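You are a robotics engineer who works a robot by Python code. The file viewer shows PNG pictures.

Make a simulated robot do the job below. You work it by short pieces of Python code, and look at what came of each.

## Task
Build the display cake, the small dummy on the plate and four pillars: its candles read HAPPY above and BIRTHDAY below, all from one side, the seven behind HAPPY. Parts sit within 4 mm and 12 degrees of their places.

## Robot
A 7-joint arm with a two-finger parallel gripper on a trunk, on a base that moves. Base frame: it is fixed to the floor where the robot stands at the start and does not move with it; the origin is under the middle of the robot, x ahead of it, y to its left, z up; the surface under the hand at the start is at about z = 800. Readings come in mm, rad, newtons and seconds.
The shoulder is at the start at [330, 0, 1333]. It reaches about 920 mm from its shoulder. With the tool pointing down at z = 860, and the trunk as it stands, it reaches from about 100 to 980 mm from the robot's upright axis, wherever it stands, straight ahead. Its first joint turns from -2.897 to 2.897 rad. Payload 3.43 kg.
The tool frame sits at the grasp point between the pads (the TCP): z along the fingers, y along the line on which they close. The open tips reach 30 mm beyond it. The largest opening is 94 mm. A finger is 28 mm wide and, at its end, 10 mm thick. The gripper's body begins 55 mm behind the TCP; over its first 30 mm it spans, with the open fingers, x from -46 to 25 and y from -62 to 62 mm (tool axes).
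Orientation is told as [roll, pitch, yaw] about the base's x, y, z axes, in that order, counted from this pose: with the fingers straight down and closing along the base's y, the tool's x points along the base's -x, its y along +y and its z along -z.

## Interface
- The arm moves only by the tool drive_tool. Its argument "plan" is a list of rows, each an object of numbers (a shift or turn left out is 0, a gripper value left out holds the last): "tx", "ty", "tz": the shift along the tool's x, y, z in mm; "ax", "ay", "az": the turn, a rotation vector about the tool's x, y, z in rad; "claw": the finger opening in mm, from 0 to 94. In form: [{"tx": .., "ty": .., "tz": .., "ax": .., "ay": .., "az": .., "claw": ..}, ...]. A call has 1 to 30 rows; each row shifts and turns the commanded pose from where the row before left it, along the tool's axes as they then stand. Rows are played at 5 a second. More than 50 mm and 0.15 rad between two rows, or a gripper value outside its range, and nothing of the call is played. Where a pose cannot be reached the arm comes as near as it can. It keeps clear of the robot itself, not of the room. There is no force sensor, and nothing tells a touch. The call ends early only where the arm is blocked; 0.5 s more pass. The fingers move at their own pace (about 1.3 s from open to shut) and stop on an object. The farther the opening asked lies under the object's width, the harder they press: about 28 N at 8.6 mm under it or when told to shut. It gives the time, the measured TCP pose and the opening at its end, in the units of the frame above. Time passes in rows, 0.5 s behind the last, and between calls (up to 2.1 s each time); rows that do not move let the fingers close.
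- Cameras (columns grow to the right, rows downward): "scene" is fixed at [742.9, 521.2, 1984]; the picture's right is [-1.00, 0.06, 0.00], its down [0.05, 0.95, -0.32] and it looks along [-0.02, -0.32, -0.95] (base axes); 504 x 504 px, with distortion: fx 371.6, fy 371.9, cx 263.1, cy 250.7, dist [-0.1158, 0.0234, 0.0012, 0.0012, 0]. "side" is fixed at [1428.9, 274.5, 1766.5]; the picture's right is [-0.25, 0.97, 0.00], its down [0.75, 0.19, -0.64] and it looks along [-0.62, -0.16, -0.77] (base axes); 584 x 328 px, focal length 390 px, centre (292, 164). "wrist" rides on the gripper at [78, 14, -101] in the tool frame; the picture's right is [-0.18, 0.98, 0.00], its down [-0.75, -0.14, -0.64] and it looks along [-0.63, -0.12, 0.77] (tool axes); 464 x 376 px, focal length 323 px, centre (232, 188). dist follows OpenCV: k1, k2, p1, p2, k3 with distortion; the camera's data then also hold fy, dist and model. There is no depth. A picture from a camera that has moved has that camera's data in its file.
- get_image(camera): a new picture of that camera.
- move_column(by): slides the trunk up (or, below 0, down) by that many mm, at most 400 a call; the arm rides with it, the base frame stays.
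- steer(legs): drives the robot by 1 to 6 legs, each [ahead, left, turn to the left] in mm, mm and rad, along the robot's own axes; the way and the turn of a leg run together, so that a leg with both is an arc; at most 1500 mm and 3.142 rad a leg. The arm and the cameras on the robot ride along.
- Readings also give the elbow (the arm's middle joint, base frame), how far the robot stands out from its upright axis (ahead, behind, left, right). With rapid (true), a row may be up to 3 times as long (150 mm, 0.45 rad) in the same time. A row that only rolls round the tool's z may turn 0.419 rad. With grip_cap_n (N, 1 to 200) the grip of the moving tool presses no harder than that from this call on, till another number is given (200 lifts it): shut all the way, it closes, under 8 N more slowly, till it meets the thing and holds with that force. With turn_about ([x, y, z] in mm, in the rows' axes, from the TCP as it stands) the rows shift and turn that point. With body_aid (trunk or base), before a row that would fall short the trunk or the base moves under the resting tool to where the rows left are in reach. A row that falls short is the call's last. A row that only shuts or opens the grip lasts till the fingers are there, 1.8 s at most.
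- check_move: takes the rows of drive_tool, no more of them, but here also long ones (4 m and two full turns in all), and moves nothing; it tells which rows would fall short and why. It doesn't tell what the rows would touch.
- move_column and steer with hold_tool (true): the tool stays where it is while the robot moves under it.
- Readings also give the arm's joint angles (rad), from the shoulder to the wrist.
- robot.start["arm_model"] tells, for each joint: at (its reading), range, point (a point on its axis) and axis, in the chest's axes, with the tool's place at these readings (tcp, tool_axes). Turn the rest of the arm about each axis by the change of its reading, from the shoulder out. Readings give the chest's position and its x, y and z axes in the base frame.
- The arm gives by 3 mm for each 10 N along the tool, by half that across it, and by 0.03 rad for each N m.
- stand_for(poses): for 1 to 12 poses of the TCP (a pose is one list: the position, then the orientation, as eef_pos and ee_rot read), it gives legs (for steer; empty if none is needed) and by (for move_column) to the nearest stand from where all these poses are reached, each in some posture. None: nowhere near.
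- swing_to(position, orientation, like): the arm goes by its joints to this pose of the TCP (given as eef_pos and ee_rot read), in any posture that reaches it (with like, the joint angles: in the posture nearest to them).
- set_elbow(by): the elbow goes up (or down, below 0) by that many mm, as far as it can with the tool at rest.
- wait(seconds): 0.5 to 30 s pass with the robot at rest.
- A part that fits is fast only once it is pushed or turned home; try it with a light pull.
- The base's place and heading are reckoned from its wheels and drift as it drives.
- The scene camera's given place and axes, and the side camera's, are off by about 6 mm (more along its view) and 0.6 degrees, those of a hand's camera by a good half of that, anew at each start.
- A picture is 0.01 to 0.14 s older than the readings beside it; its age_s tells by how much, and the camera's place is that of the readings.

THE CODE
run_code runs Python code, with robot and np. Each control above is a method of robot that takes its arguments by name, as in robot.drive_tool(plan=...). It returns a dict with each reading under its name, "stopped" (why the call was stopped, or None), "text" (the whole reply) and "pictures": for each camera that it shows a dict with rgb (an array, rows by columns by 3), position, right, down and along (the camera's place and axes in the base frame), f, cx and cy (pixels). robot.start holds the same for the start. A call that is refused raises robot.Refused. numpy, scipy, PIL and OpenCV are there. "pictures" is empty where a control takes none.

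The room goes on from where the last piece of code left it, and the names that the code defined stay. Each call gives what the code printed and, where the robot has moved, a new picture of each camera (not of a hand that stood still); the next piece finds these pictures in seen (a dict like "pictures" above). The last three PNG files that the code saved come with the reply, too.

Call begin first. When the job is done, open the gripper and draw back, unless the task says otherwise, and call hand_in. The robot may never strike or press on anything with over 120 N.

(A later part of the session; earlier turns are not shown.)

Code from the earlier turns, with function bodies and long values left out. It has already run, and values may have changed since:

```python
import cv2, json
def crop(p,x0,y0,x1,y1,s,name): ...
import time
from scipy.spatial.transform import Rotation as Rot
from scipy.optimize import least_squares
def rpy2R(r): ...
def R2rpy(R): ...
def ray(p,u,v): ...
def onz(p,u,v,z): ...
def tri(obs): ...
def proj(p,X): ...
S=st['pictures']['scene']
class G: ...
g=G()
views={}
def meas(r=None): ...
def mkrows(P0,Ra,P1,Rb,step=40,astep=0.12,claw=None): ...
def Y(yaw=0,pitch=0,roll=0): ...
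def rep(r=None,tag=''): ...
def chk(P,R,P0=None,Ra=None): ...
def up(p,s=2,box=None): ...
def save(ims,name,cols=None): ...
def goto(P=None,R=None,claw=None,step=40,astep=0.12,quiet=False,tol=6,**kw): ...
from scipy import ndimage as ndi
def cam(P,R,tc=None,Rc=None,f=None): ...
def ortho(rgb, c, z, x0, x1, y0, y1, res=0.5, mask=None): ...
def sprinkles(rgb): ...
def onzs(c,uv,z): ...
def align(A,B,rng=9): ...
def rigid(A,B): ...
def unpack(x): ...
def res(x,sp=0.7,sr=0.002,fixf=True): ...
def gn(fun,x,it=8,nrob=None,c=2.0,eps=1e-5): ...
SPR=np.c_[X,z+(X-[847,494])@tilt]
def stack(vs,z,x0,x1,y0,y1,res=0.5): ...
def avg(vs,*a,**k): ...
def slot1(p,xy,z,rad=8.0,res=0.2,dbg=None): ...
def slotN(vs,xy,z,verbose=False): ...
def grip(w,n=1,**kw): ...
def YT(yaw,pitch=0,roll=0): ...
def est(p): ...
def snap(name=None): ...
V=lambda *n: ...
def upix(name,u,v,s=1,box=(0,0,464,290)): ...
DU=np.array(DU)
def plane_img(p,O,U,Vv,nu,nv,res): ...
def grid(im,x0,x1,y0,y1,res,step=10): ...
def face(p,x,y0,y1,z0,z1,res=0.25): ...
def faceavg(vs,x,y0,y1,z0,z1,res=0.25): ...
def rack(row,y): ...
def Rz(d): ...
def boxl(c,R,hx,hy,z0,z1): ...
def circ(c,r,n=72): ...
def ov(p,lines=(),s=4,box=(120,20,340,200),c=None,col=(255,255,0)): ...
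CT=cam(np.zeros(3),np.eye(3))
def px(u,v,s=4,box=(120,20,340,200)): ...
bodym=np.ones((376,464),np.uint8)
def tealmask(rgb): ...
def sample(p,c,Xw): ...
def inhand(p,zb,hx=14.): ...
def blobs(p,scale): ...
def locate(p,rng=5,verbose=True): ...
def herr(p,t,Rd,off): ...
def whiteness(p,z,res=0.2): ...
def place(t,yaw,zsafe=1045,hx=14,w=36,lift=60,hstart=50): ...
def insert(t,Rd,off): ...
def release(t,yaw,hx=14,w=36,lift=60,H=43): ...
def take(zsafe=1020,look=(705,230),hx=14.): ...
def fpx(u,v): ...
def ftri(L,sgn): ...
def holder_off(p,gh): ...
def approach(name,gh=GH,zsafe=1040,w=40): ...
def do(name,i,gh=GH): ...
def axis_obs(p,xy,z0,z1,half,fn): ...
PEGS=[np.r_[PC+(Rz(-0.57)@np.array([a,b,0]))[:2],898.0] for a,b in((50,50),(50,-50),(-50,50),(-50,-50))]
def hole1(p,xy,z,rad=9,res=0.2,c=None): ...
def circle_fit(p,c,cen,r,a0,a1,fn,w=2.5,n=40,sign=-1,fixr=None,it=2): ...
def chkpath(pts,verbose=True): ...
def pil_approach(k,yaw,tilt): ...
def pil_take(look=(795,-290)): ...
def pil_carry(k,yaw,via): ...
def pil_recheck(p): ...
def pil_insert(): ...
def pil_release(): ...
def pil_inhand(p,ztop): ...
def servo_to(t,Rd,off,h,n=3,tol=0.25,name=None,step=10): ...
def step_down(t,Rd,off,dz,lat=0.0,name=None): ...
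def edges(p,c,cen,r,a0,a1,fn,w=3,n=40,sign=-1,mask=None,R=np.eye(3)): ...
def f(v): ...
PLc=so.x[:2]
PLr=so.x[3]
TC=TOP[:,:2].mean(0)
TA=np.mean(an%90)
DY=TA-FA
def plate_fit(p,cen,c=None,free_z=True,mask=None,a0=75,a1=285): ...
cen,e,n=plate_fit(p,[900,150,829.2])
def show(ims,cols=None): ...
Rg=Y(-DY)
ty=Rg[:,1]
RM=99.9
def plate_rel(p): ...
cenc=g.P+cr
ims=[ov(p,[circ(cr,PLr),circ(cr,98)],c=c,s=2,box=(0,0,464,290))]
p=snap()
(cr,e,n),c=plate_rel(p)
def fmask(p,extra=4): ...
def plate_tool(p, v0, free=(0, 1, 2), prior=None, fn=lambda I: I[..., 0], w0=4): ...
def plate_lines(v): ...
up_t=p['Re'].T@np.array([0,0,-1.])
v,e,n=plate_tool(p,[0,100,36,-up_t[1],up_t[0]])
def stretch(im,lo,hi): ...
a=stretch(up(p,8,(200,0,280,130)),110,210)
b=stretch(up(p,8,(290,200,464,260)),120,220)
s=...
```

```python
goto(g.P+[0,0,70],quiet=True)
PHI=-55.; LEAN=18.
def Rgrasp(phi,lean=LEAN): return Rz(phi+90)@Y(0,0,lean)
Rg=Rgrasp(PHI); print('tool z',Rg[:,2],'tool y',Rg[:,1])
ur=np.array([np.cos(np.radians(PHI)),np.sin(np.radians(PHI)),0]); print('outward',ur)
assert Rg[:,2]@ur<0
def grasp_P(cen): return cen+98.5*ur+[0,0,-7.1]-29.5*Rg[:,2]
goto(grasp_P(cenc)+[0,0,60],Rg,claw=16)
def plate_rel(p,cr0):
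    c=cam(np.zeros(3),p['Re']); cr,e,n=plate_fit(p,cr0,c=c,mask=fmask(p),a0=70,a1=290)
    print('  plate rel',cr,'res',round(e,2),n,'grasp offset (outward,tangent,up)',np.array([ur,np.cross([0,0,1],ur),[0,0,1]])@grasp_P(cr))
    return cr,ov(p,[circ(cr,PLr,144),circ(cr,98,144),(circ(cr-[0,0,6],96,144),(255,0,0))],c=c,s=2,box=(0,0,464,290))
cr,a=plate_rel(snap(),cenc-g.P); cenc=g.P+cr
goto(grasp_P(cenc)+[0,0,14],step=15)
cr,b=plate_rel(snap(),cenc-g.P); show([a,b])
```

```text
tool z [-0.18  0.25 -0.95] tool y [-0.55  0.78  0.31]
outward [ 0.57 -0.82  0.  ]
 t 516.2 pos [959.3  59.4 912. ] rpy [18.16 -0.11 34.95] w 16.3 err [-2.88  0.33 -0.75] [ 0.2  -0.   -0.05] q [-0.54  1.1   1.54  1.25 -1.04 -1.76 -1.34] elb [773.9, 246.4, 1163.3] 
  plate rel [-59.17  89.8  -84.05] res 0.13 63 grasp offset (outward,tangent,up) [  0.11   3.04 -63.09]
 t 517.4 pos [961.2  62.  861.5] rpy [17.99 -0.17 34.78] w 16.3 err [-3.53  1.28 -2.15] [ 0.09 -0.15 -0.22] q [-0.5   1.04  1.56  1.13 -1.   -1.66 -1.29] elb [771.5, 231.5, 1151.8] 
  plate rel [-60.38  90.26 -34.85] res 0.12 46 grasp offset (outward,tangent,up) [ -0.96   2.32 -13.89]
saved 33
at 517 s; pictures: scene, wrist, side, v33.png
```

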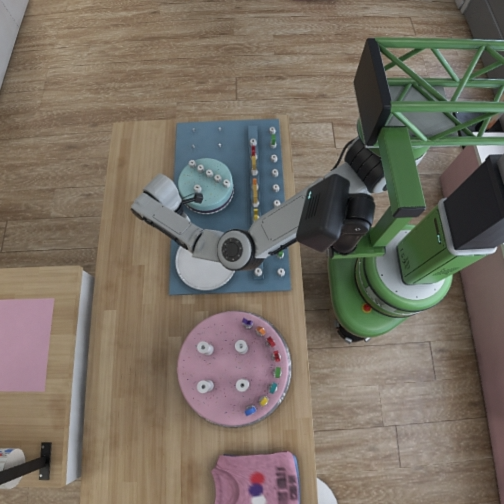

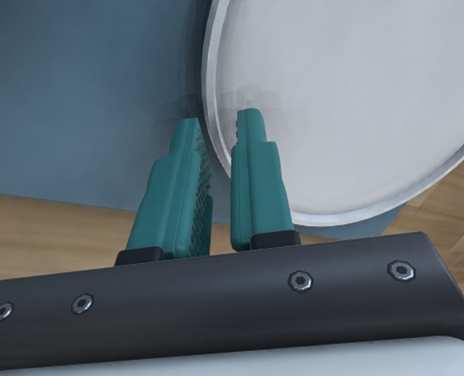

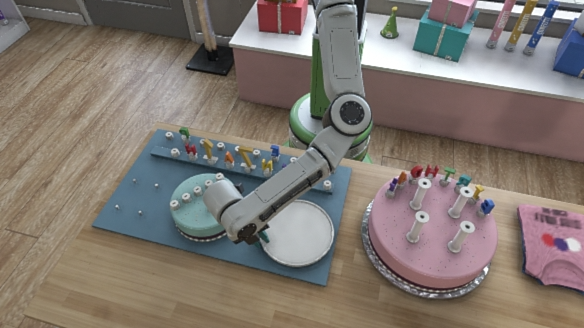

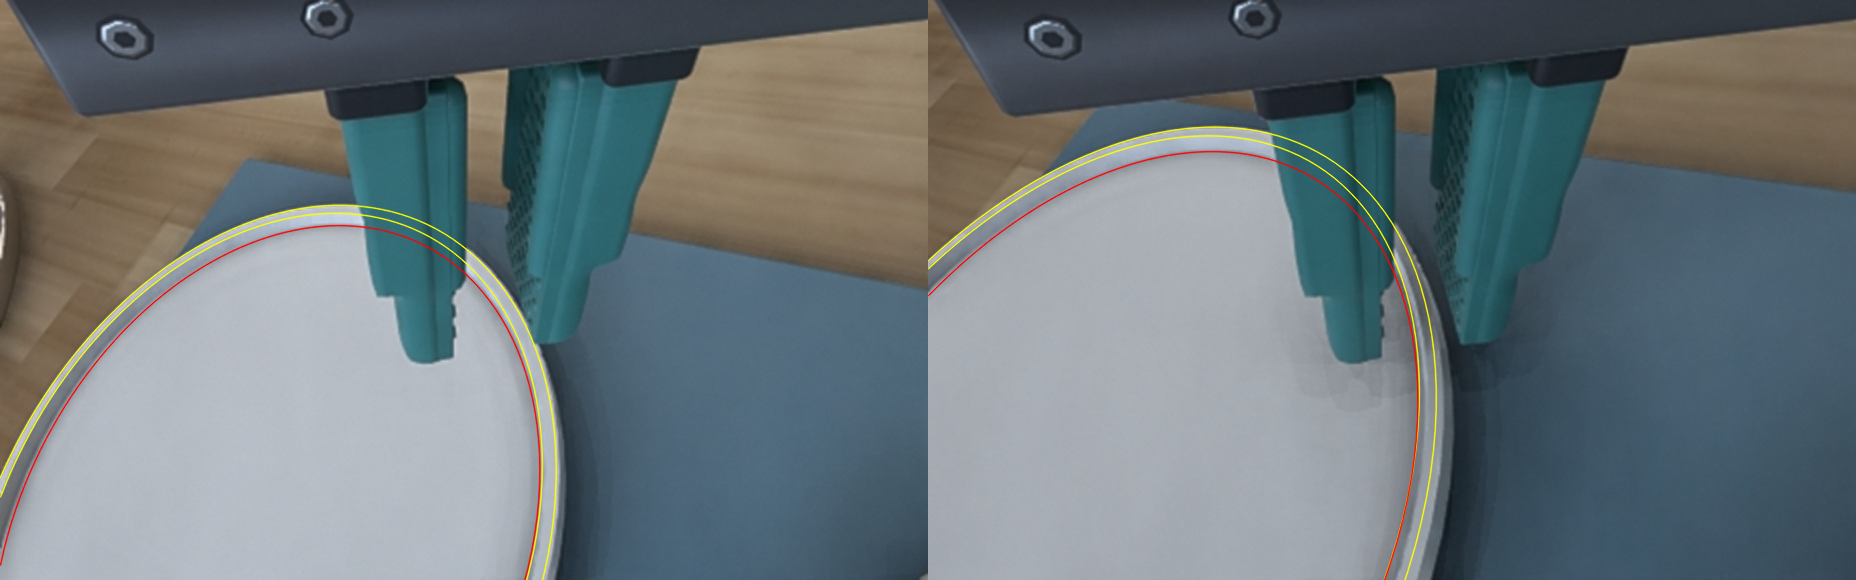

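```python
def cyl_fit(p,c,cen,Rp,r,H,free_rot=False,w0=4,fn=lambda I:I[...,0],mask=None,prior=None,sign=-1,rb=None):
    # cen: top centre; Rp: columns = the disc's axes (z up); camera c in the same frame
    cen=np.array(cen,float); m=fmask(p) if mask is None else mask; rb=rb or r
    def loc(cen,Rp):
        cc=dict(c); 
        for k in('right','down','along'): cc[k]=Rp.T@c[k]
        cc['position']=Rp.T@(c['position']-cen); return cc
    for it in range(4):
        cc=loc(cen,Rp); a=np.degrees(np.arctan2(cc['position'][1],cc['position'][0])); D=np.hypot(*cc['position'][:2])
        h=np.degrees(np.arccos(min(1,r/D))); w=w0 if it==0 else 2
        ot=edges(p,cc,[0,0,0],r,a+h+2,a+360-h-2,fn,w=w,n=200,mask=m,sign=sign)
        ob=edges(p,cc,[0,0,-H],rb,a-h+2,a+h-2,fn,w=w,n=max(3,int(h)),mask=m,sign=sign) if h>4 else np.zeros((0,2))
        def up_(v): return cen+v[:3],(Rp@Rot.from_rotvec([v[3],v[4],0]).as_matrix() if free_rot else Rp)
        def f(v):
            c2,R2=up_(v); cc=loc(c2,R2)
            return np.r_[np.hypot(*onzs(cc,ot,0)[:,:2].T)-r,np.hypot(*onzs(cc,ob,-H)[:,:2].T)-rb,prior(c2,R2) if prior else []]
        so=least_squares(f,np.zeros(5 if free_rot else 3),loss='soft_l1',f_scale=.15,x_scale=[1,1,1,.01,.01][:5 if free_rot else 3]); cen,Rp=up_(so.x)
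    sd=np.sqrt(np.diag(np.linalg.pinv(so.jac.T@so.jac)))*0.15
    return cen,Rp,np.median(np.abs(so.fun)),(len(ot),len(ob)),sd
def plines(cen,Rp): return [cen+circ([0,0,0],PLr,144)@Rp.T,cen+circ([0,0,0],98,144)@Rp.T,(cen+circ([0,0,-6],96,144)@Rp.T,(255,0,0)),(cen+circ([0,0,-10],PLr,144)@Rp.T,(0,255,0))]
def plate_rel(p,cr0):
    c=cam(np.zeros(3),p['Re']); cr,_,e,n,sd=cyl_fit(p,c,cr0,np.eye(3),PLr,10)
    print('  plate rel',cr,'res',round(e,2),n,'sd',sd,'grasp offset (outward,tangent,up)',np.array([ur,np.cross([0,0,1],ur),[0,0,1]])@grasp_P(cr))
    return cr,ov(p,plines(cr,np.eye(3)),c=c,s=4,box=(150,0,464,260))
p=snap(); cr,b=plate_rel(p,cr); show([b])
```

```text
plate rel [-59.94  91.45 -35.63] res 0.16 (52, 17) sd [0.11 0.09 0.09] grasp offset (outward,tangent,up) [ -1.68   3.36 -14.68]
saved 34
at 517 s; pictures: v34.png
```

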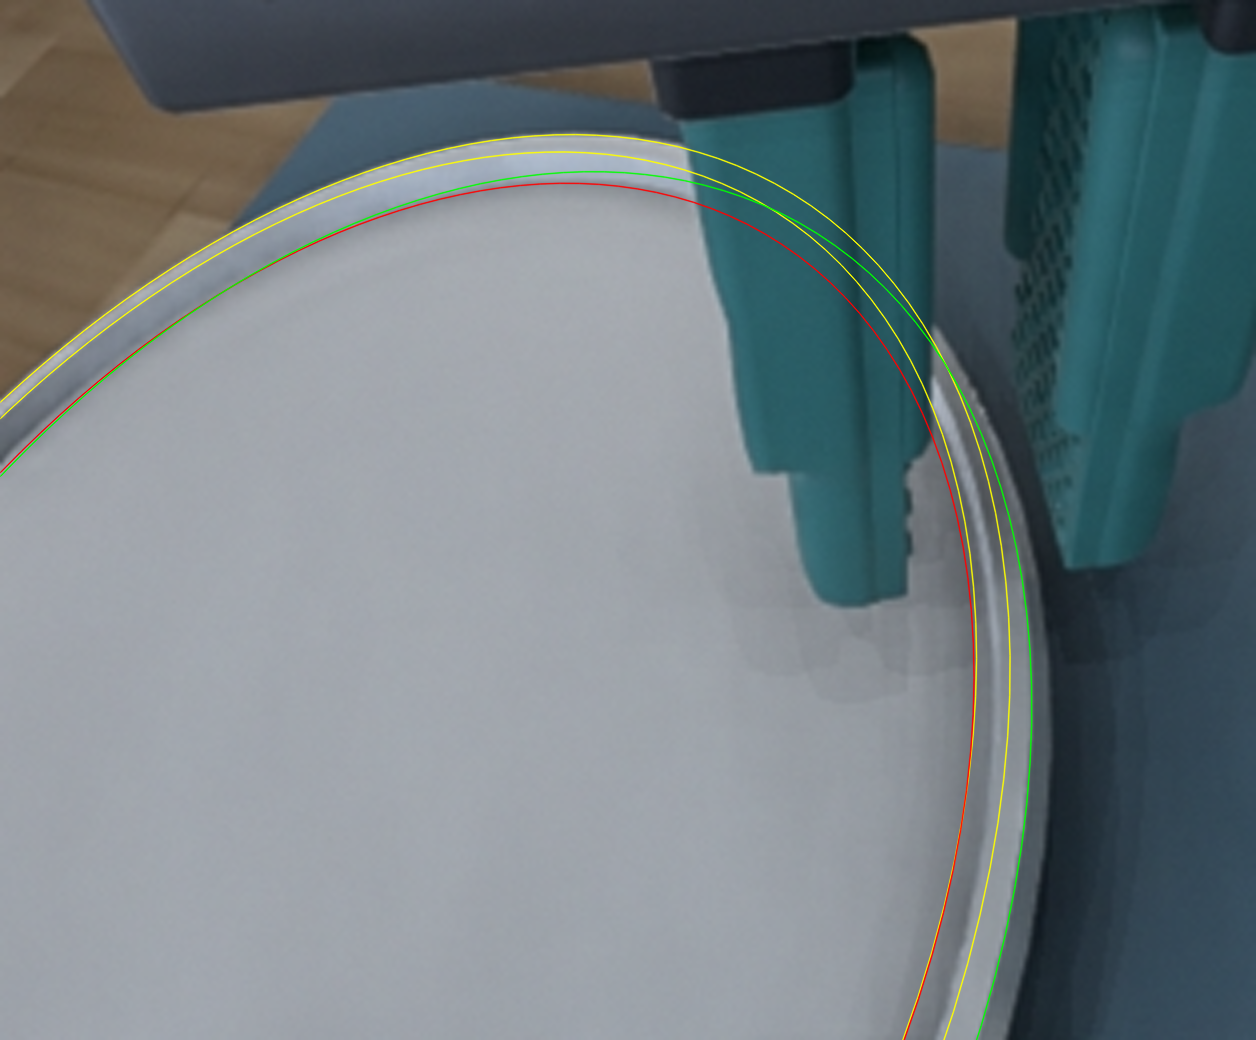

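```python
unsat=lambda I:-(I.max(-1)-I.min(-1))/np.maximum(I.max(-1),1)
def plate_rel(p,cr0):
    c=cam(np.zeros(3),p['Re']); cr,_,e,n,sd=cyl_fit(p,c,cr0,np.eye(3),PLr,10,fn=unsat,w0=5)
    print('  plate rel',cr,'res',round(e,2),n,'sd',sd,'grasp offset (outward,tangent,up)',np.array([ur,np.cross([0,0,1],ur),[0,0,1]])@grasp_P(cr))
    return cr,ov(p,plines(cr,np.eye(3)),c=c,s=4,box=(150,0,464,260))
cr,b=plate_rel(p,cr); show([b])
```

```text
plate rel [-61.23  87.58 -32.78] res 0.1 (50, 14) sd [0.1  0.08 0.09] grasp offset (outward,tangent,up) [  0.76   0.08 -11.83]
saved 35
at 517 s; pictures: v35.png
```

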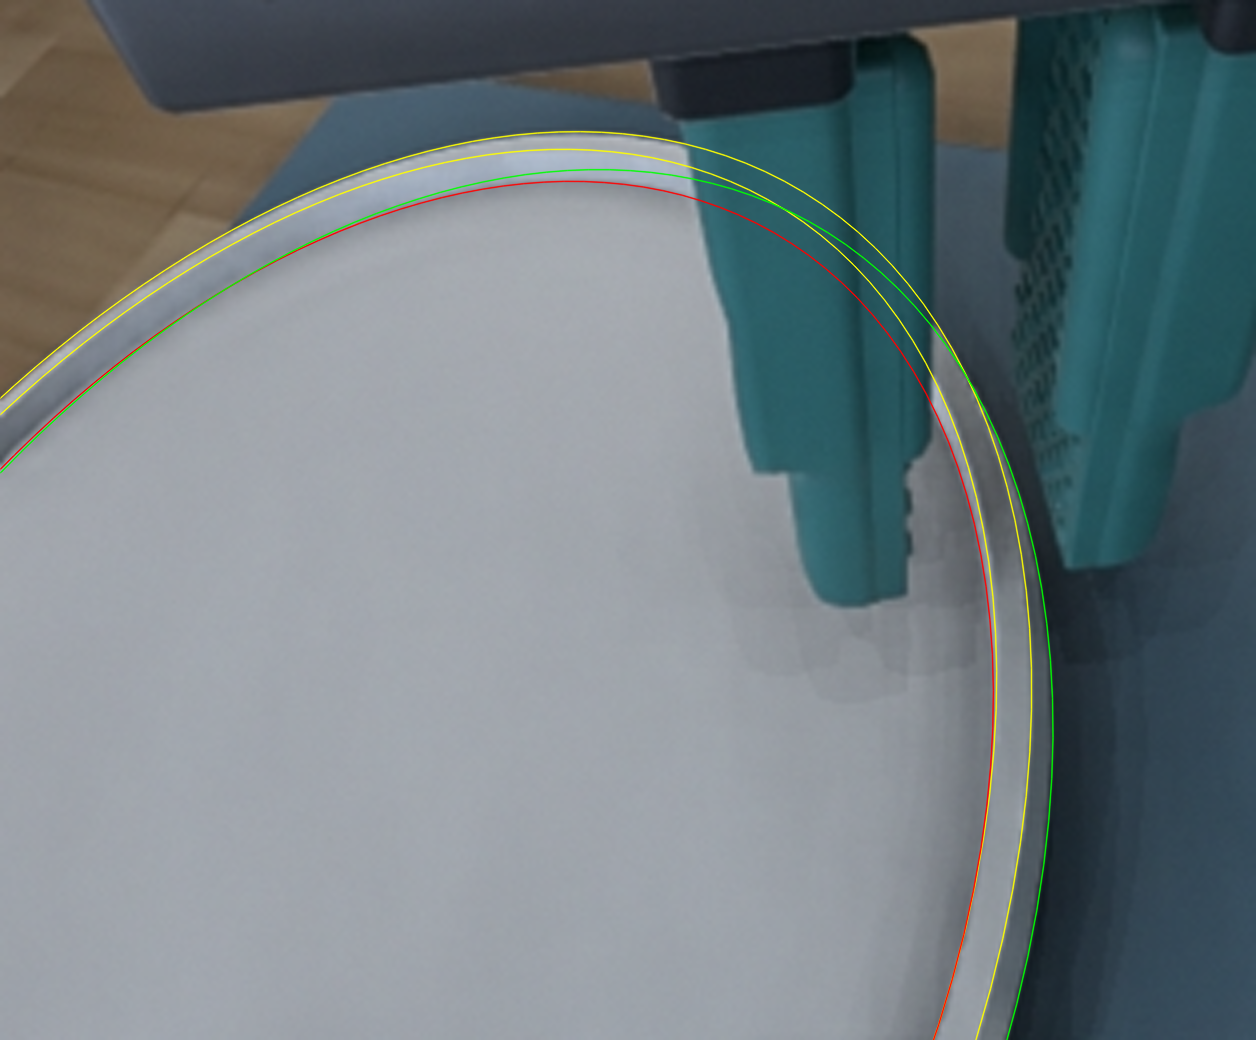

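```python
PLr_s=PLr+0.35
def plate_rel(p,cr0,Rp=np.eye(3),free=False,prior=None,w0=4,box=(150,0,464,260),s=3):
    c=cam(np.zeros(3),p['Re']); cr,Rp,e,n,sd=cyl_fit(p,c,cr0,Rp,PLr_s,10,fn=unsat,w0=w0,free_rot=free,prior=prior)
    B=np.array([ur,np.cross([0,0,1],ur),[0,0,1]])
    print('  plate rel',cr,'res',round(e,2),n,'sd',sd,'grasp offset (out,tan,up)',B@grasp_P(cr),'tilt(out,tan)',np.degrees(B@Rp[:,2])[:2])
    return cr,Rp,ov(p,plines(cr,Rp),c=c,s=s,box=box)
cr,_,b=plate_rel(p,cr); d=grasp_P(cr)
goto(g.P+d*[1,1,0]+[0,0,d[2]+3],step=4); cr,_,b=plate_rel(snap(),cr-d+[0,0,-3]); d=grasp_P(cr)
goto(g.P+d*[.6,.6,1],step=2); cr,_,a=plate_rel(snap('pl_open'),cr-d)
grip(0); cr_c,Rp,b=plate_rel(snap('pl_closed'),cr); plate_rel(views['pl_closed'],cr,free=True); rep()
show([a,b])
```

```text
plate rel [-61.24  88.06 -33.24] res 0.1 (50, 14) sd [0.1  0.08 0.09] grasp offset (out,tan,up) [  0.36   0.35 -12.29] tilt(out,tan) [0. 0.]
 t 518.4 pos [963.5  62.  853.6] rpy [17.99 -0.11 34.84] w 16.3 err [-1.72  1.37 -0.76] [ 0.06 -0.1  -0.16] q [-0.49  1.04  1.56  1.1  -0.99 -1.65 -1.28] elb [767.1, 230.7, 1146.3] 
  plate rel [-63.09  87.7  -25.42] res 0.11 (36, 21) sd [0.13 0.1  0.1 ] grasp offset (out,tan,up) [-0.41 -1.38 -4.47] tilt(out,tan) [0. 0.]
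 t 519.2 pos [961.4  60.1 848. ] rpy [17.99 -0.11 34.84] w 16.4 err [-3.   -0.26 -1.9 ] [ 0.06 -0.1  -0.16] q [-0.49  1.03  1.56  1.09 -0.98 -1.64 -1.28] elb [769.7, 225.2, 1140.2] 
  plate rel [-63.09  87.77 -19.53] res 0.11 (22, 21) sd [0.21 0.13 0.14] grasp offset (out,tan,up) [-0.46 -1.34  1.42] tilt(out,tan) [0. 0.]
grip 0 -> 5.9 [] None
  plate rel [-69.38  86.48 -19.31] res 0.23 (44, 12) sd [0.15 0.23 0.17] grasp offset (out,tan,up) [-3.02 -7.23  1.65] tilt(out,tan) [0. 0.]
  plate rel [-55.22  97.7  -38.7 ] res 0.17 (45, 13) sd [0.65 0.5  1.04 0.01 0.  ] grasp offset (out,tan,up) [ -4.09  10.8  -17.74] tilt(out,tan) [ 5.51 -3.63]
 t 520.2 pos [961.6  59.8 848.1] rpy [17.99 -0.23 34.84] w 5.9 err [-2.8  -0.56 -1.8 ] [ 0.12 -0.19 -0.16] q [-0.49  1.03  1.56  1.09 -0.98 -1.64 -1.28] elb [767.0, 224.7, 1140.2] 
saved 36
at 520 s; pictures: scene, wrist, side, v36.png
```

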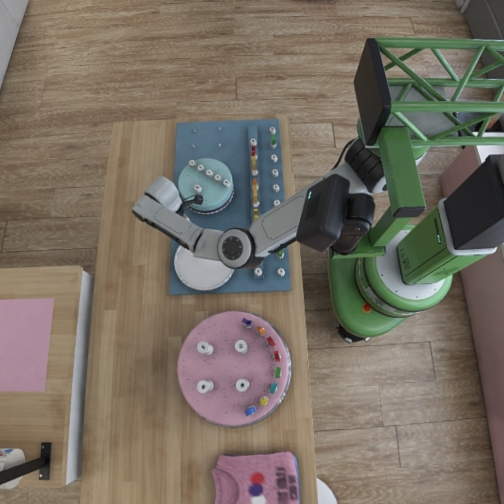

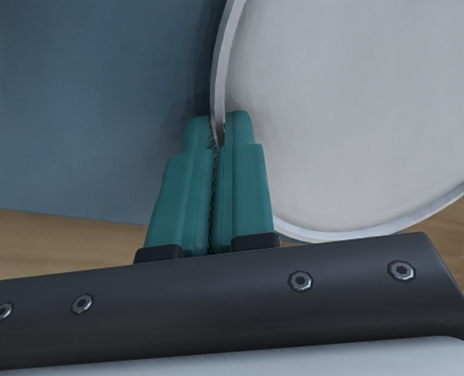

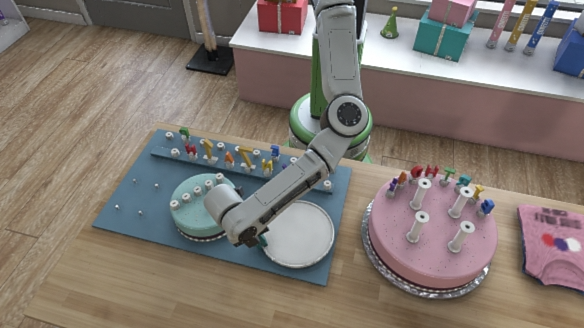

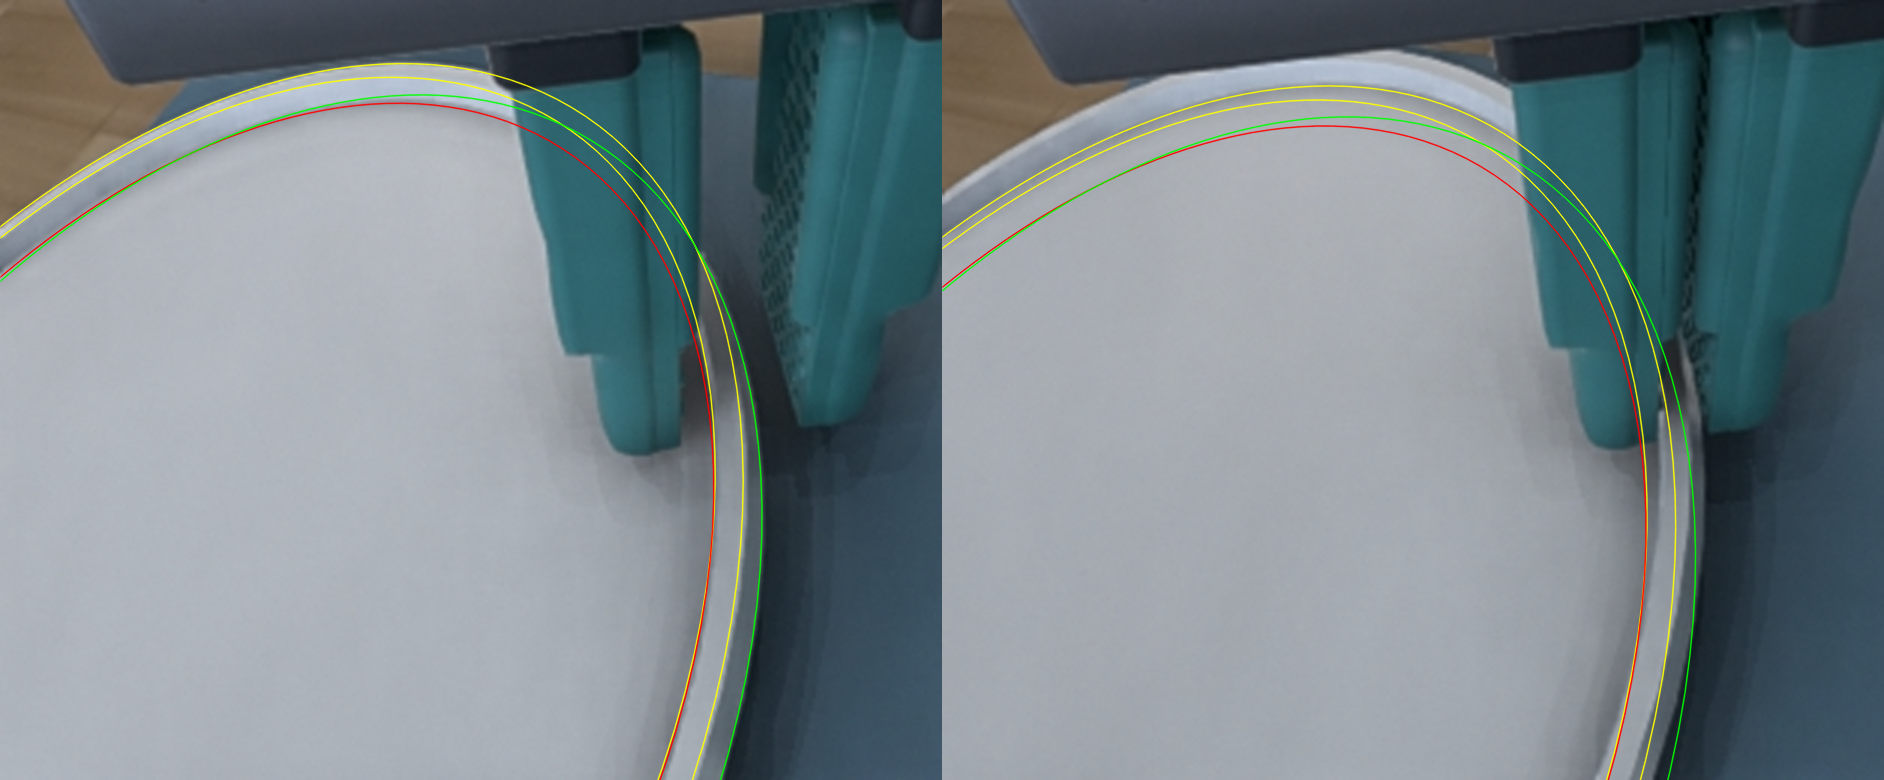

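```python
ut=np.cross([0,0,1],ur)
def plate_hand(p,cen0,Rp0,w0=4,mask=None):
    # everything in the tool frame; prior: the rim stays at the grip
    def prior(c,R):
        d=R.T@(g.gp-c); return [(np.hypot(d[0],d[1])-98.5)*0.5,(d[2]-g.gz)*0.15]
    return cyl_fit(p,CT,cen0,Rp0,PLr_s,10,fn=unsat,w0=w0,free_rot=True,prior=prior,mask=mask)
p=views['pl_closed']; g.gp=np.array([0,0,29.5]); g.gz=-7.6
Rw=p['Re']; out=[]
for tl in (2,4,6,8,10):
    Rt=Rot.from_rotvec(np.radians(tl)*ut).as_matrix(); gpw=Rw@g.gp
    c0=gpw+Rt@(-98.5*ur+[0,0,7.6])
    cen_t,Rp_t,e,n,sd=plate_hand(p,Rw.T@c0,Rw.T@Rt); nw=Rw@Rp_t[:,2]
    print(tl,cen_t,round(e,2),n,sd,'tilt(out,tan)',np.degrees([nw@ur,nw@ut]),'grip in plate',Rp_t.T@(g.gp-cen_t)); out.append((e-0.002*n[0],cen_t,Rp_t))
_,cen_t,Rp_t=min(out,key=lambda k:k[0])
show([ov(p,plines(cen_t,Rp_t),c=CT,s=4,box=(150,0,464,260))])
```

```text
2 [-2.4  96.66 49.24] 0.06 (14, 12) [0.5  0.16 0.74 0.   0.  ] tilt(out,tan) [ 2.13 -0.35] grip in plate [ 54.36 -82.04  -7.34]
4 [-2.42 96.61 49.4 ] 0.09 (13, 12) [0.51 0.17 0.75 0.   0.01] tilt(out,tan) [ 2.   -0.45] grip in plate [ 54.28 -82.06  -7.39]
6 [-10.69  92.63  61.79] 0.06 (6, 12) [2.03 1.12 2.68 0.01 0.06] tilt(out,tan) [ -6.97 -14.68] grip in plate [ 47.84 -86.01  -7.1 ]
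8 [ 1.4  99.43 22.85] 0.11 (15, 9) [0.69 0.29 0.94 0.   0.01] tilt(out,tan) [16.59 12.  ] grip in plate [ 60.83 -78.59  -7.43]
10 [-2.54 96.36 54.08] 0.21 (35, 12) [0.83 0.25 1.13 0.01 0.  ] tilt(out,tan) [2.71 2.52] grip in plate [ 54.76 -83.03  -1.73]
saved 37
at 520 s; pictures: v37.png
```

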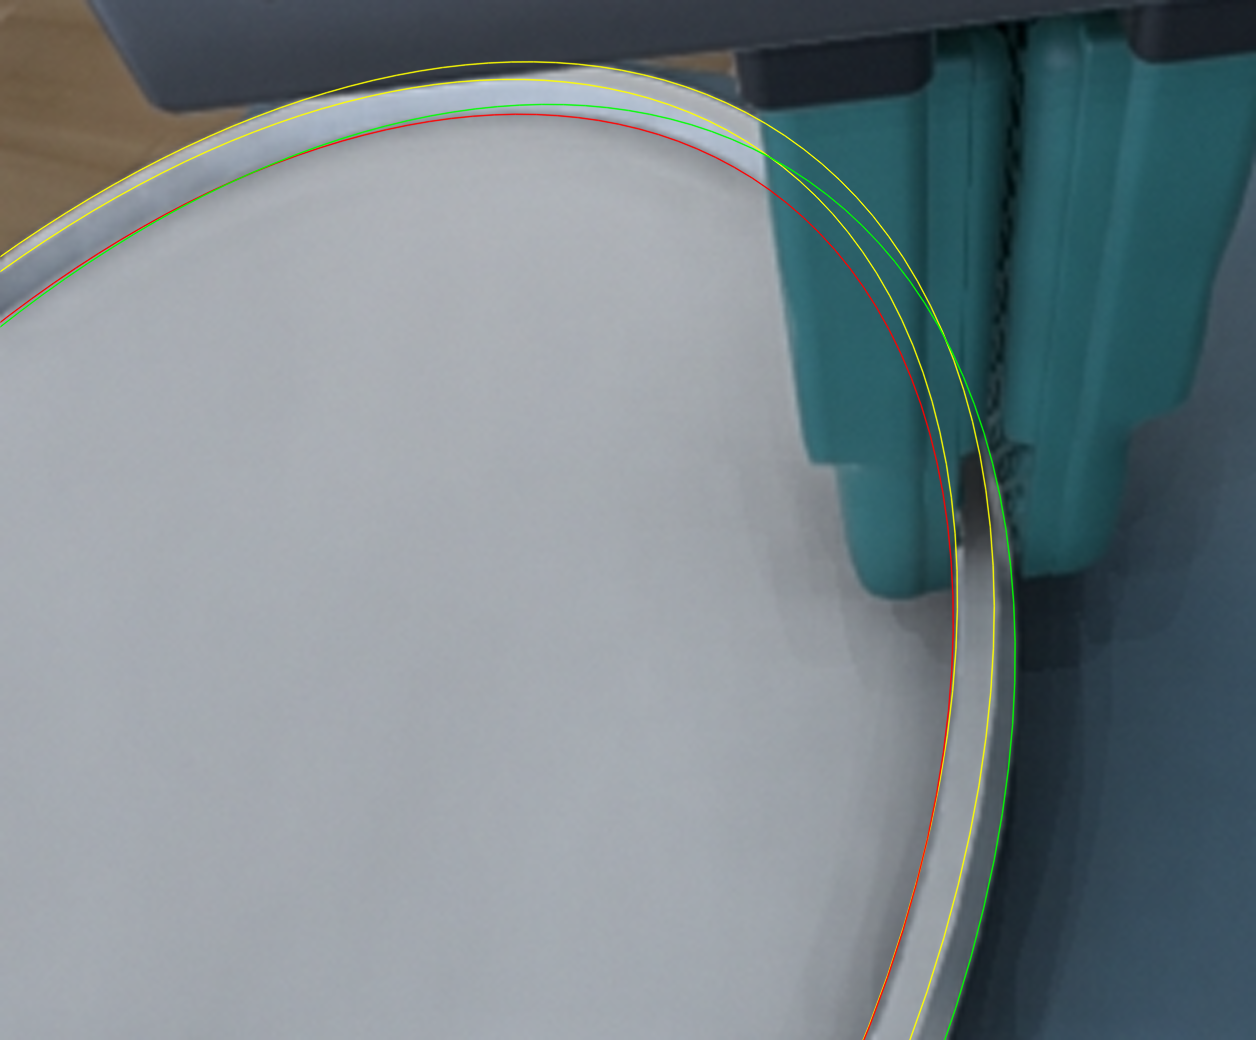

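```python
body2=np.ones((376,464),np.uint8); cv2.fillPoly(body2,[np.array([(0,273),(424,231),(432,234),(464,288),(464,376),(0,376)])],0)
def fmask(p,extra=2):
    m=body2.copy(); w=p['w']
    for s in (1,-1):
        pts=[[x,s*(w/2+y),z] for x in (-14.5,14.5) for (y,z) in ((-2,-55),(19,-55),(-2,4),(15,12),(-0.5,30),(11,30))]
        cv2.fillConvexPoly(m,cv2.convexHull(np.round(proj(CT,np.array(pts))).astype(np.int32)),0)
    return cv2.erode(m,np.ones((2*extra+1,2*extra+1),np.uint8))
def ph(p,w0=4,s=3):
    global cen_t,Rp_t
    cen_t,Rp_t,e,n,sd=plate_hand(p,cen_t,Rp_t,w0); Rw=p.get('Rl',p['Re']); nw=Rw@Rp_t[:,2]; o=-Rw[:,1]*[1,1,0]; o/=np.linalg.norm(o)
    print('  plate in hand',cen_t,'res',round(e,2),n,'sd',sd[:3],'tilt(out,tan)',np.degrees([nw@o,nw@np.cross([0,0,1],o)]),'w',p['w'])
    return ov(p,plines(cen_t,Rp_t),c=CT,s=s,box=(150,0,464,260))
ims=[ph(views['pl_closed'])]
goto(g.P+[0,0,4],step=1,quiet=True); ims.append(ph(snap()))
goto(g.P+[0,0,11],step=2,quiet=True); ims.append(ph(snap()))
g.last=robot.wait(seconds=2); ims.append(ph(snap()))
show(ims,2)
```

```text
plate in hand [-2.38 96.67 49.17] res 0.08 (25, 12) sd [0.51 0.16 0.62] tilt(out,tan) [ 2.21 -0.25] w 5.9
  plate in hand [-2.45 96.59 48.91] res 0.07 (23, 12) sd [0.54 0.16 0.74] tilt(out,tan) [1.76 0.08] w 5.7
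  plate in hand [-2.67 96.55 49.99] res 0.09 (24, 12) sd [0.53 0.16 0.66] tilt(out,tan) [ 1.7  -0.39] w 5.7
  plate in hand [-2.53 96.59 49.59] res 0.08 (25, 12) sd [0.49 0.15 0.62] tilt(out,tan) [ 1.71 -0.13] w 5.7
saved 38
at 525 s; pictures: scene, wrist, side, v38.png
```

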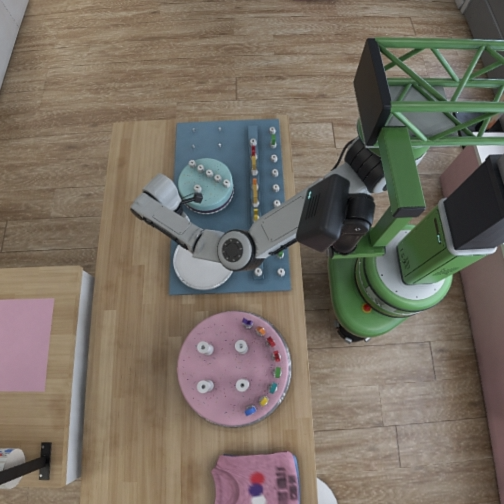

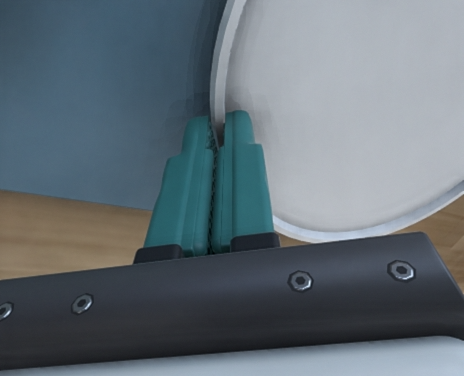

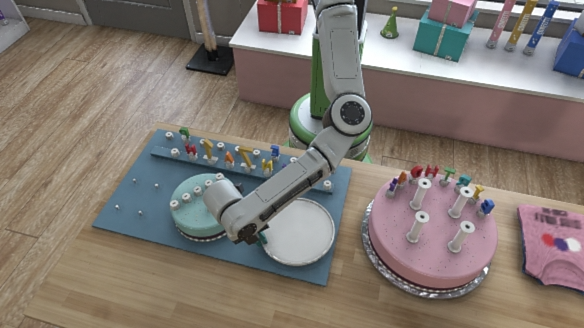

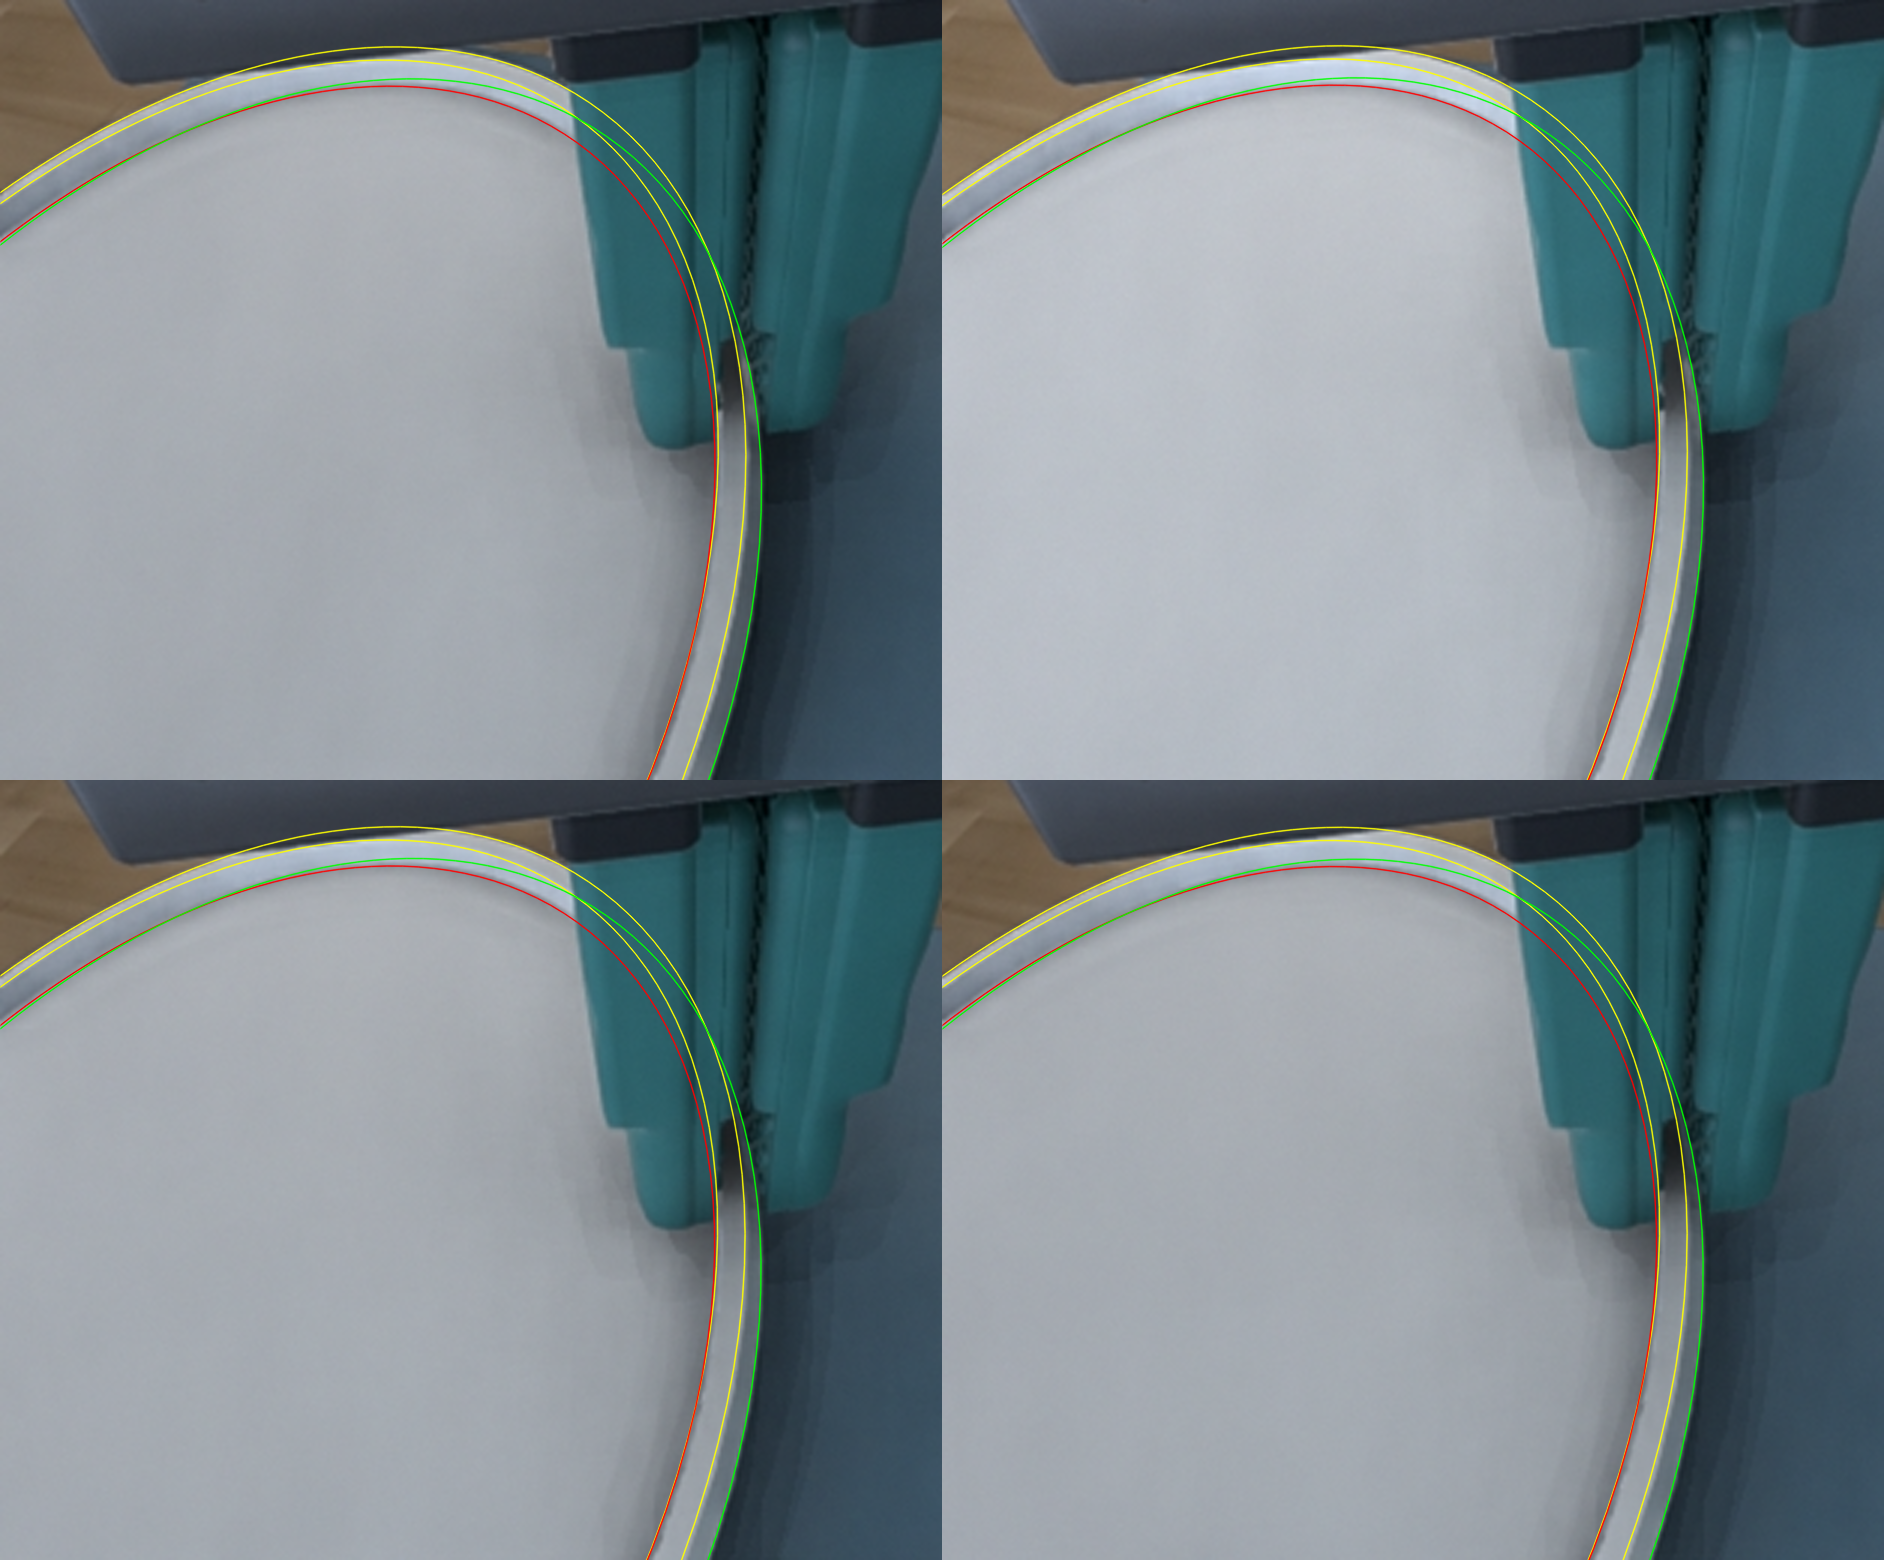

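```python
goto(g.P+[0,0,200],step=20); p=snap(); a=ph(p)
def plate_goal():
    z=Rp_t[:,2]; x=g.gp-cen_t; x=x-z*(x@z); x/=np.linalg.norm(x); A=np.stack([x,np.cross(z,x),z],1)
    return Rz(TA-90-28.7)@A.T
Rd=plate_goal(); print(np.degrees(R2rpy(Rd)))
tP=np.r_[TC,1008.]; off=cen_t.copy()
Pg=tP+[0,0,37]-Rd@off; print(Pg)
goto([Pg[0]+20,220,Pg[2]],Rd,step=15,astep=0.05)
goto(Pg,step=15); g.p=snap(); 
try: locate(g.p)
except Exception as ex: print(ex)
b=ph(g.p)
show([ov(g.p,[circ(t+[0,0,100],15.5) for t in PEGS]+[circ(s,1.5,8) for s in SPR],s=3,box=(0,0,464,290))])
```

```text
t 527.3 pos [ 961.5   61.7 1063.8] rpy [17.82 -0.17 34.78] w 5.7 err [-2.9   1.34 -1.1 ] [-0.05 -0.24 -0.22] q [-0.56  1.51  1.68  1.41 -1.49 -1.76 -1.46] elb [803.2, 272.0, 1300.8] 
  plate in hand [-2.38 96.6  50.83] res 0.08 (28, 12) sd [0.53 0.15 0.61] tilt(out,tan) [ 1.19 -0.46] w 5.7
[16.61  0.35 17.12]
[ 867.49  392.93 1066.12]
 t 530.1 pos [ 883.9  222.  1062.6] rpy [16.62  0.17 17.19] w 0.0 err [-3.59  2.   -3.52] [ 0.06 -0.17  0.07] q [-1.06  1.46  1.63  1.81 -1.31 -1.79 -1.05] elb [685.8, 410.6, 1285.4] 
 t 532.9 pos [ 864.9  394.8 1063.3] rpy [16.62  0.29 17.19] w 0.0 err [-2.59  1.87 -2.82] [ 0.03 -0.06  0.07] q [-1.38  1.44  1.58  1.69 -1.2  -1.74 -0.59] elb [575.9, 463.0, 1282.7] 
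  loc n 47 / 54 P [ 864.89  395.38 1063.68] true-cmd [-2.6   2.45 -2.44] drot [-0.02 -0.03  0.02] sd [0.22 0.17 0.21] px 0.06
  plate in hand [-0.68 98.09 45.01] res 0.89 (42, 12) sd [0.71 0.22 0.89] tilt(out,tan) [2.9  3.84] w 0.0
saved 39
at 533 s; pictures: scene, wrist, side, v39.png
```

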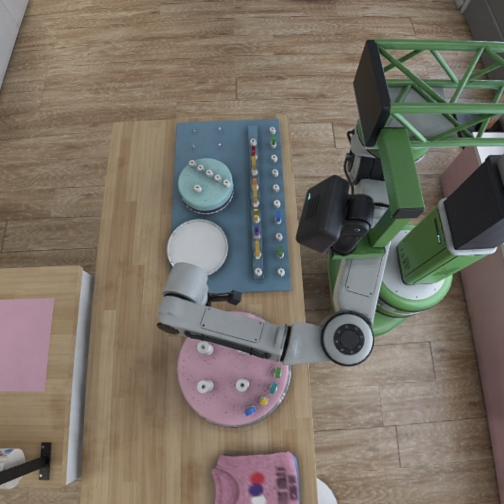

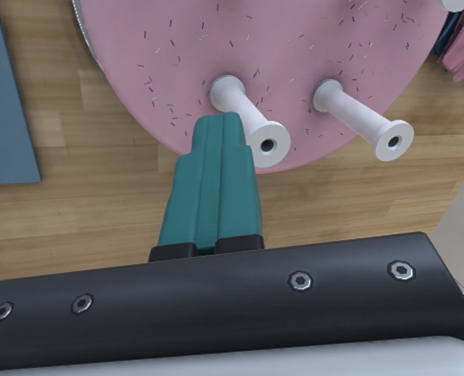

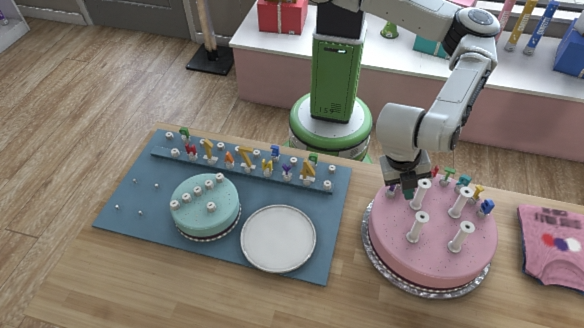

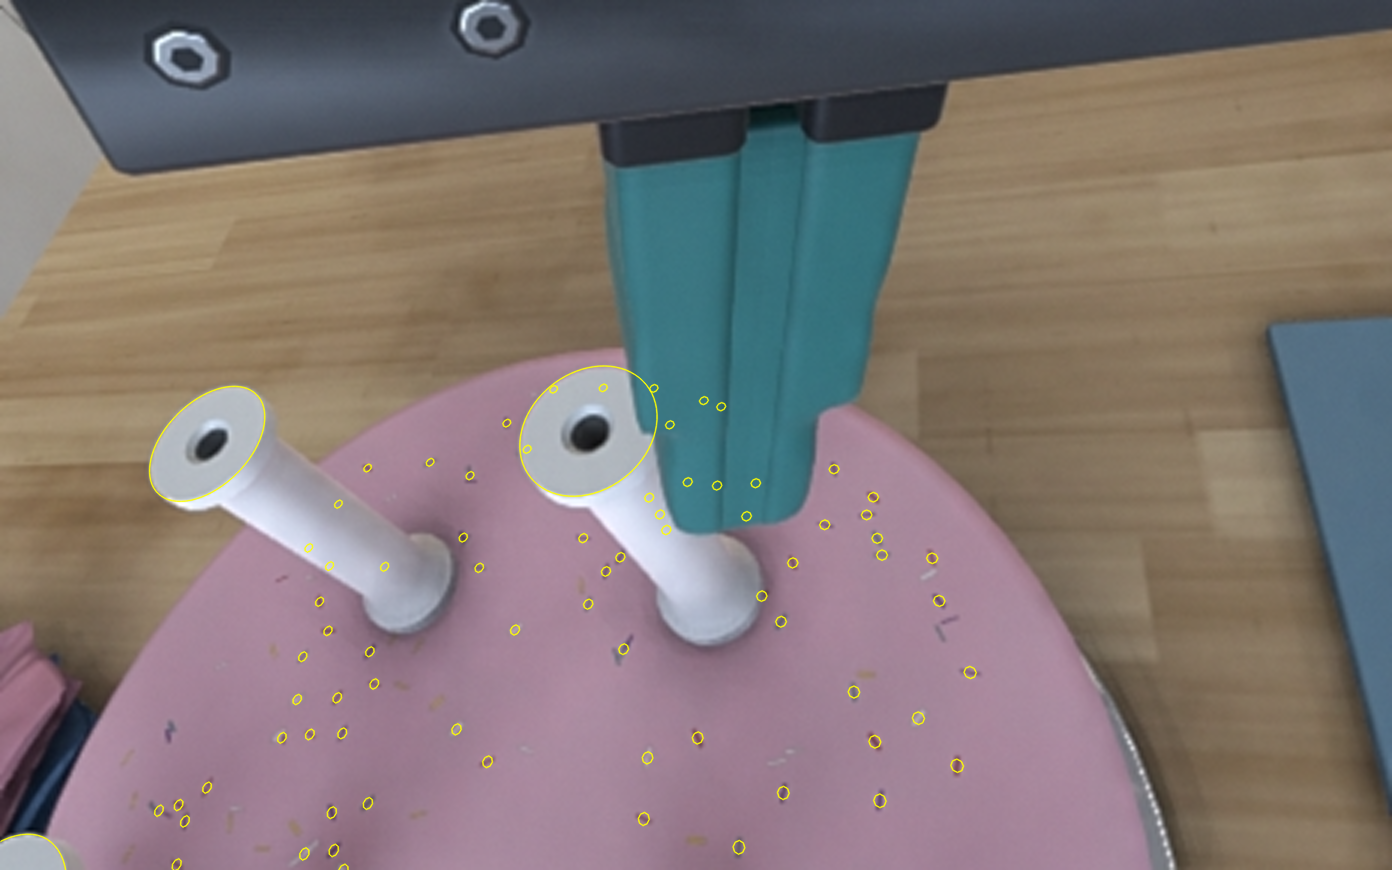

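```python
goto([880,300,1050],Y(0),claw=94)
r=robot.set_elbow(by=-60); g.last=r
ims=[];pl2=[]
for x,y,z,yaw in [(870,110,1030,0),(920,150,1030,-80)]:
    goto([x,y,z],Y(yaw)); p=snap(); pl2.append(p)
    c0=onz(robot.get_image(camera='scene')['pictures']['scene'],197,247,829) if len(pl2)==1 else cen
    if len(pl2)==1: c0=c0+np.r_[PLc,829]-onz(S,206.2,259.8,829)
    cen,_,e,n,sd=cyl_fit(p,p['c'],c0,np.eye(3),PLr_s,10,fn=unsat,w0=7); print(c0,cen,e,n)
    ims.append(ov(p,plines(cen,np.eye(3))[:1],s=2,box=(0,0,464,290)))
goto([860,-110,1030],Y(0)); p=snap(); ims.append(ov(p,[boxl(X,Rz(54.4),2.1,4.1,0,0)[0] for X in DU],s=2,box=(0,0,464,290)))
goto([720,30,1000],Y(0)); p=snap(); ims.append(ov(p,[],s=2,box=(0,0,464,290)))
show(ims,2)
```

```text
t 534.2 pos [ 877.2  301.6 1047.4] rpy [0.06 0.   0.11] w 70.4 err [-2.8  1.6 -2.6] [0.06 0.   0.11] q [-1.36  1.31  1.54  1.76 -1.32 -1.64 -0.39] elb [585.1, 452.9, 1240.6] 
 t 536.7 pos [ 865.6  111.6 1026.8] rpy [0.29 0.   0.  ] w 93.4 err [-4.4  1.6 -3.2] [0.29 0.   0.  ] q [-1.02  1.18  1.54  1.94 -1.21 -1.74 -0.89] elb [681.3, 384.8, 1190.9] 
[930.29 104.33 829.  ] [929.63 103.   831.36] 0.14937263726869077 (178, 10)
 t 539.6 pos [ 916.7  151.9 1027.2] rpy [  0.11   0.   -80.21] w 93.4 err [-3.3  1.9 -2.8] [ 0.02 -0.11 -0.21] q [-1.01  1.34  1.63  1.75 -1.33 -1.55  0.65] elb [694.9, 395.3, 1246.7] 
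[929.63 103.   831.36] [930.01 104.16 830.93] 0.10416981822289273 (166, 0)
 t 542.5 pos [ 856.  -109.  1027.6] rpy [0.29 0.29 0.  ] w 93.4 err [-4.   1.  -2.4] [ 0.29  0.29 -0.  ] q [-0.41  1.14  1.44  1.77 -1.17 -1.77 -1.29] elb [797.2, 213.5, 1180.1] 
 t 544.3 pos [715.6  30.4 997.4] rpy [ 0.06  0.06 -0.06] w 93.4 err [-4.4  0.4 -2.6] [ 0.06  0.06 -0.06] q [-0.94  1.15  1.8   2.35 -1.11 -1.72 -1.42] elb [696.1, 361.6, 1172.0] 
saved 40
at 544 s; pictures: scene, wrist, side, v40.png
```

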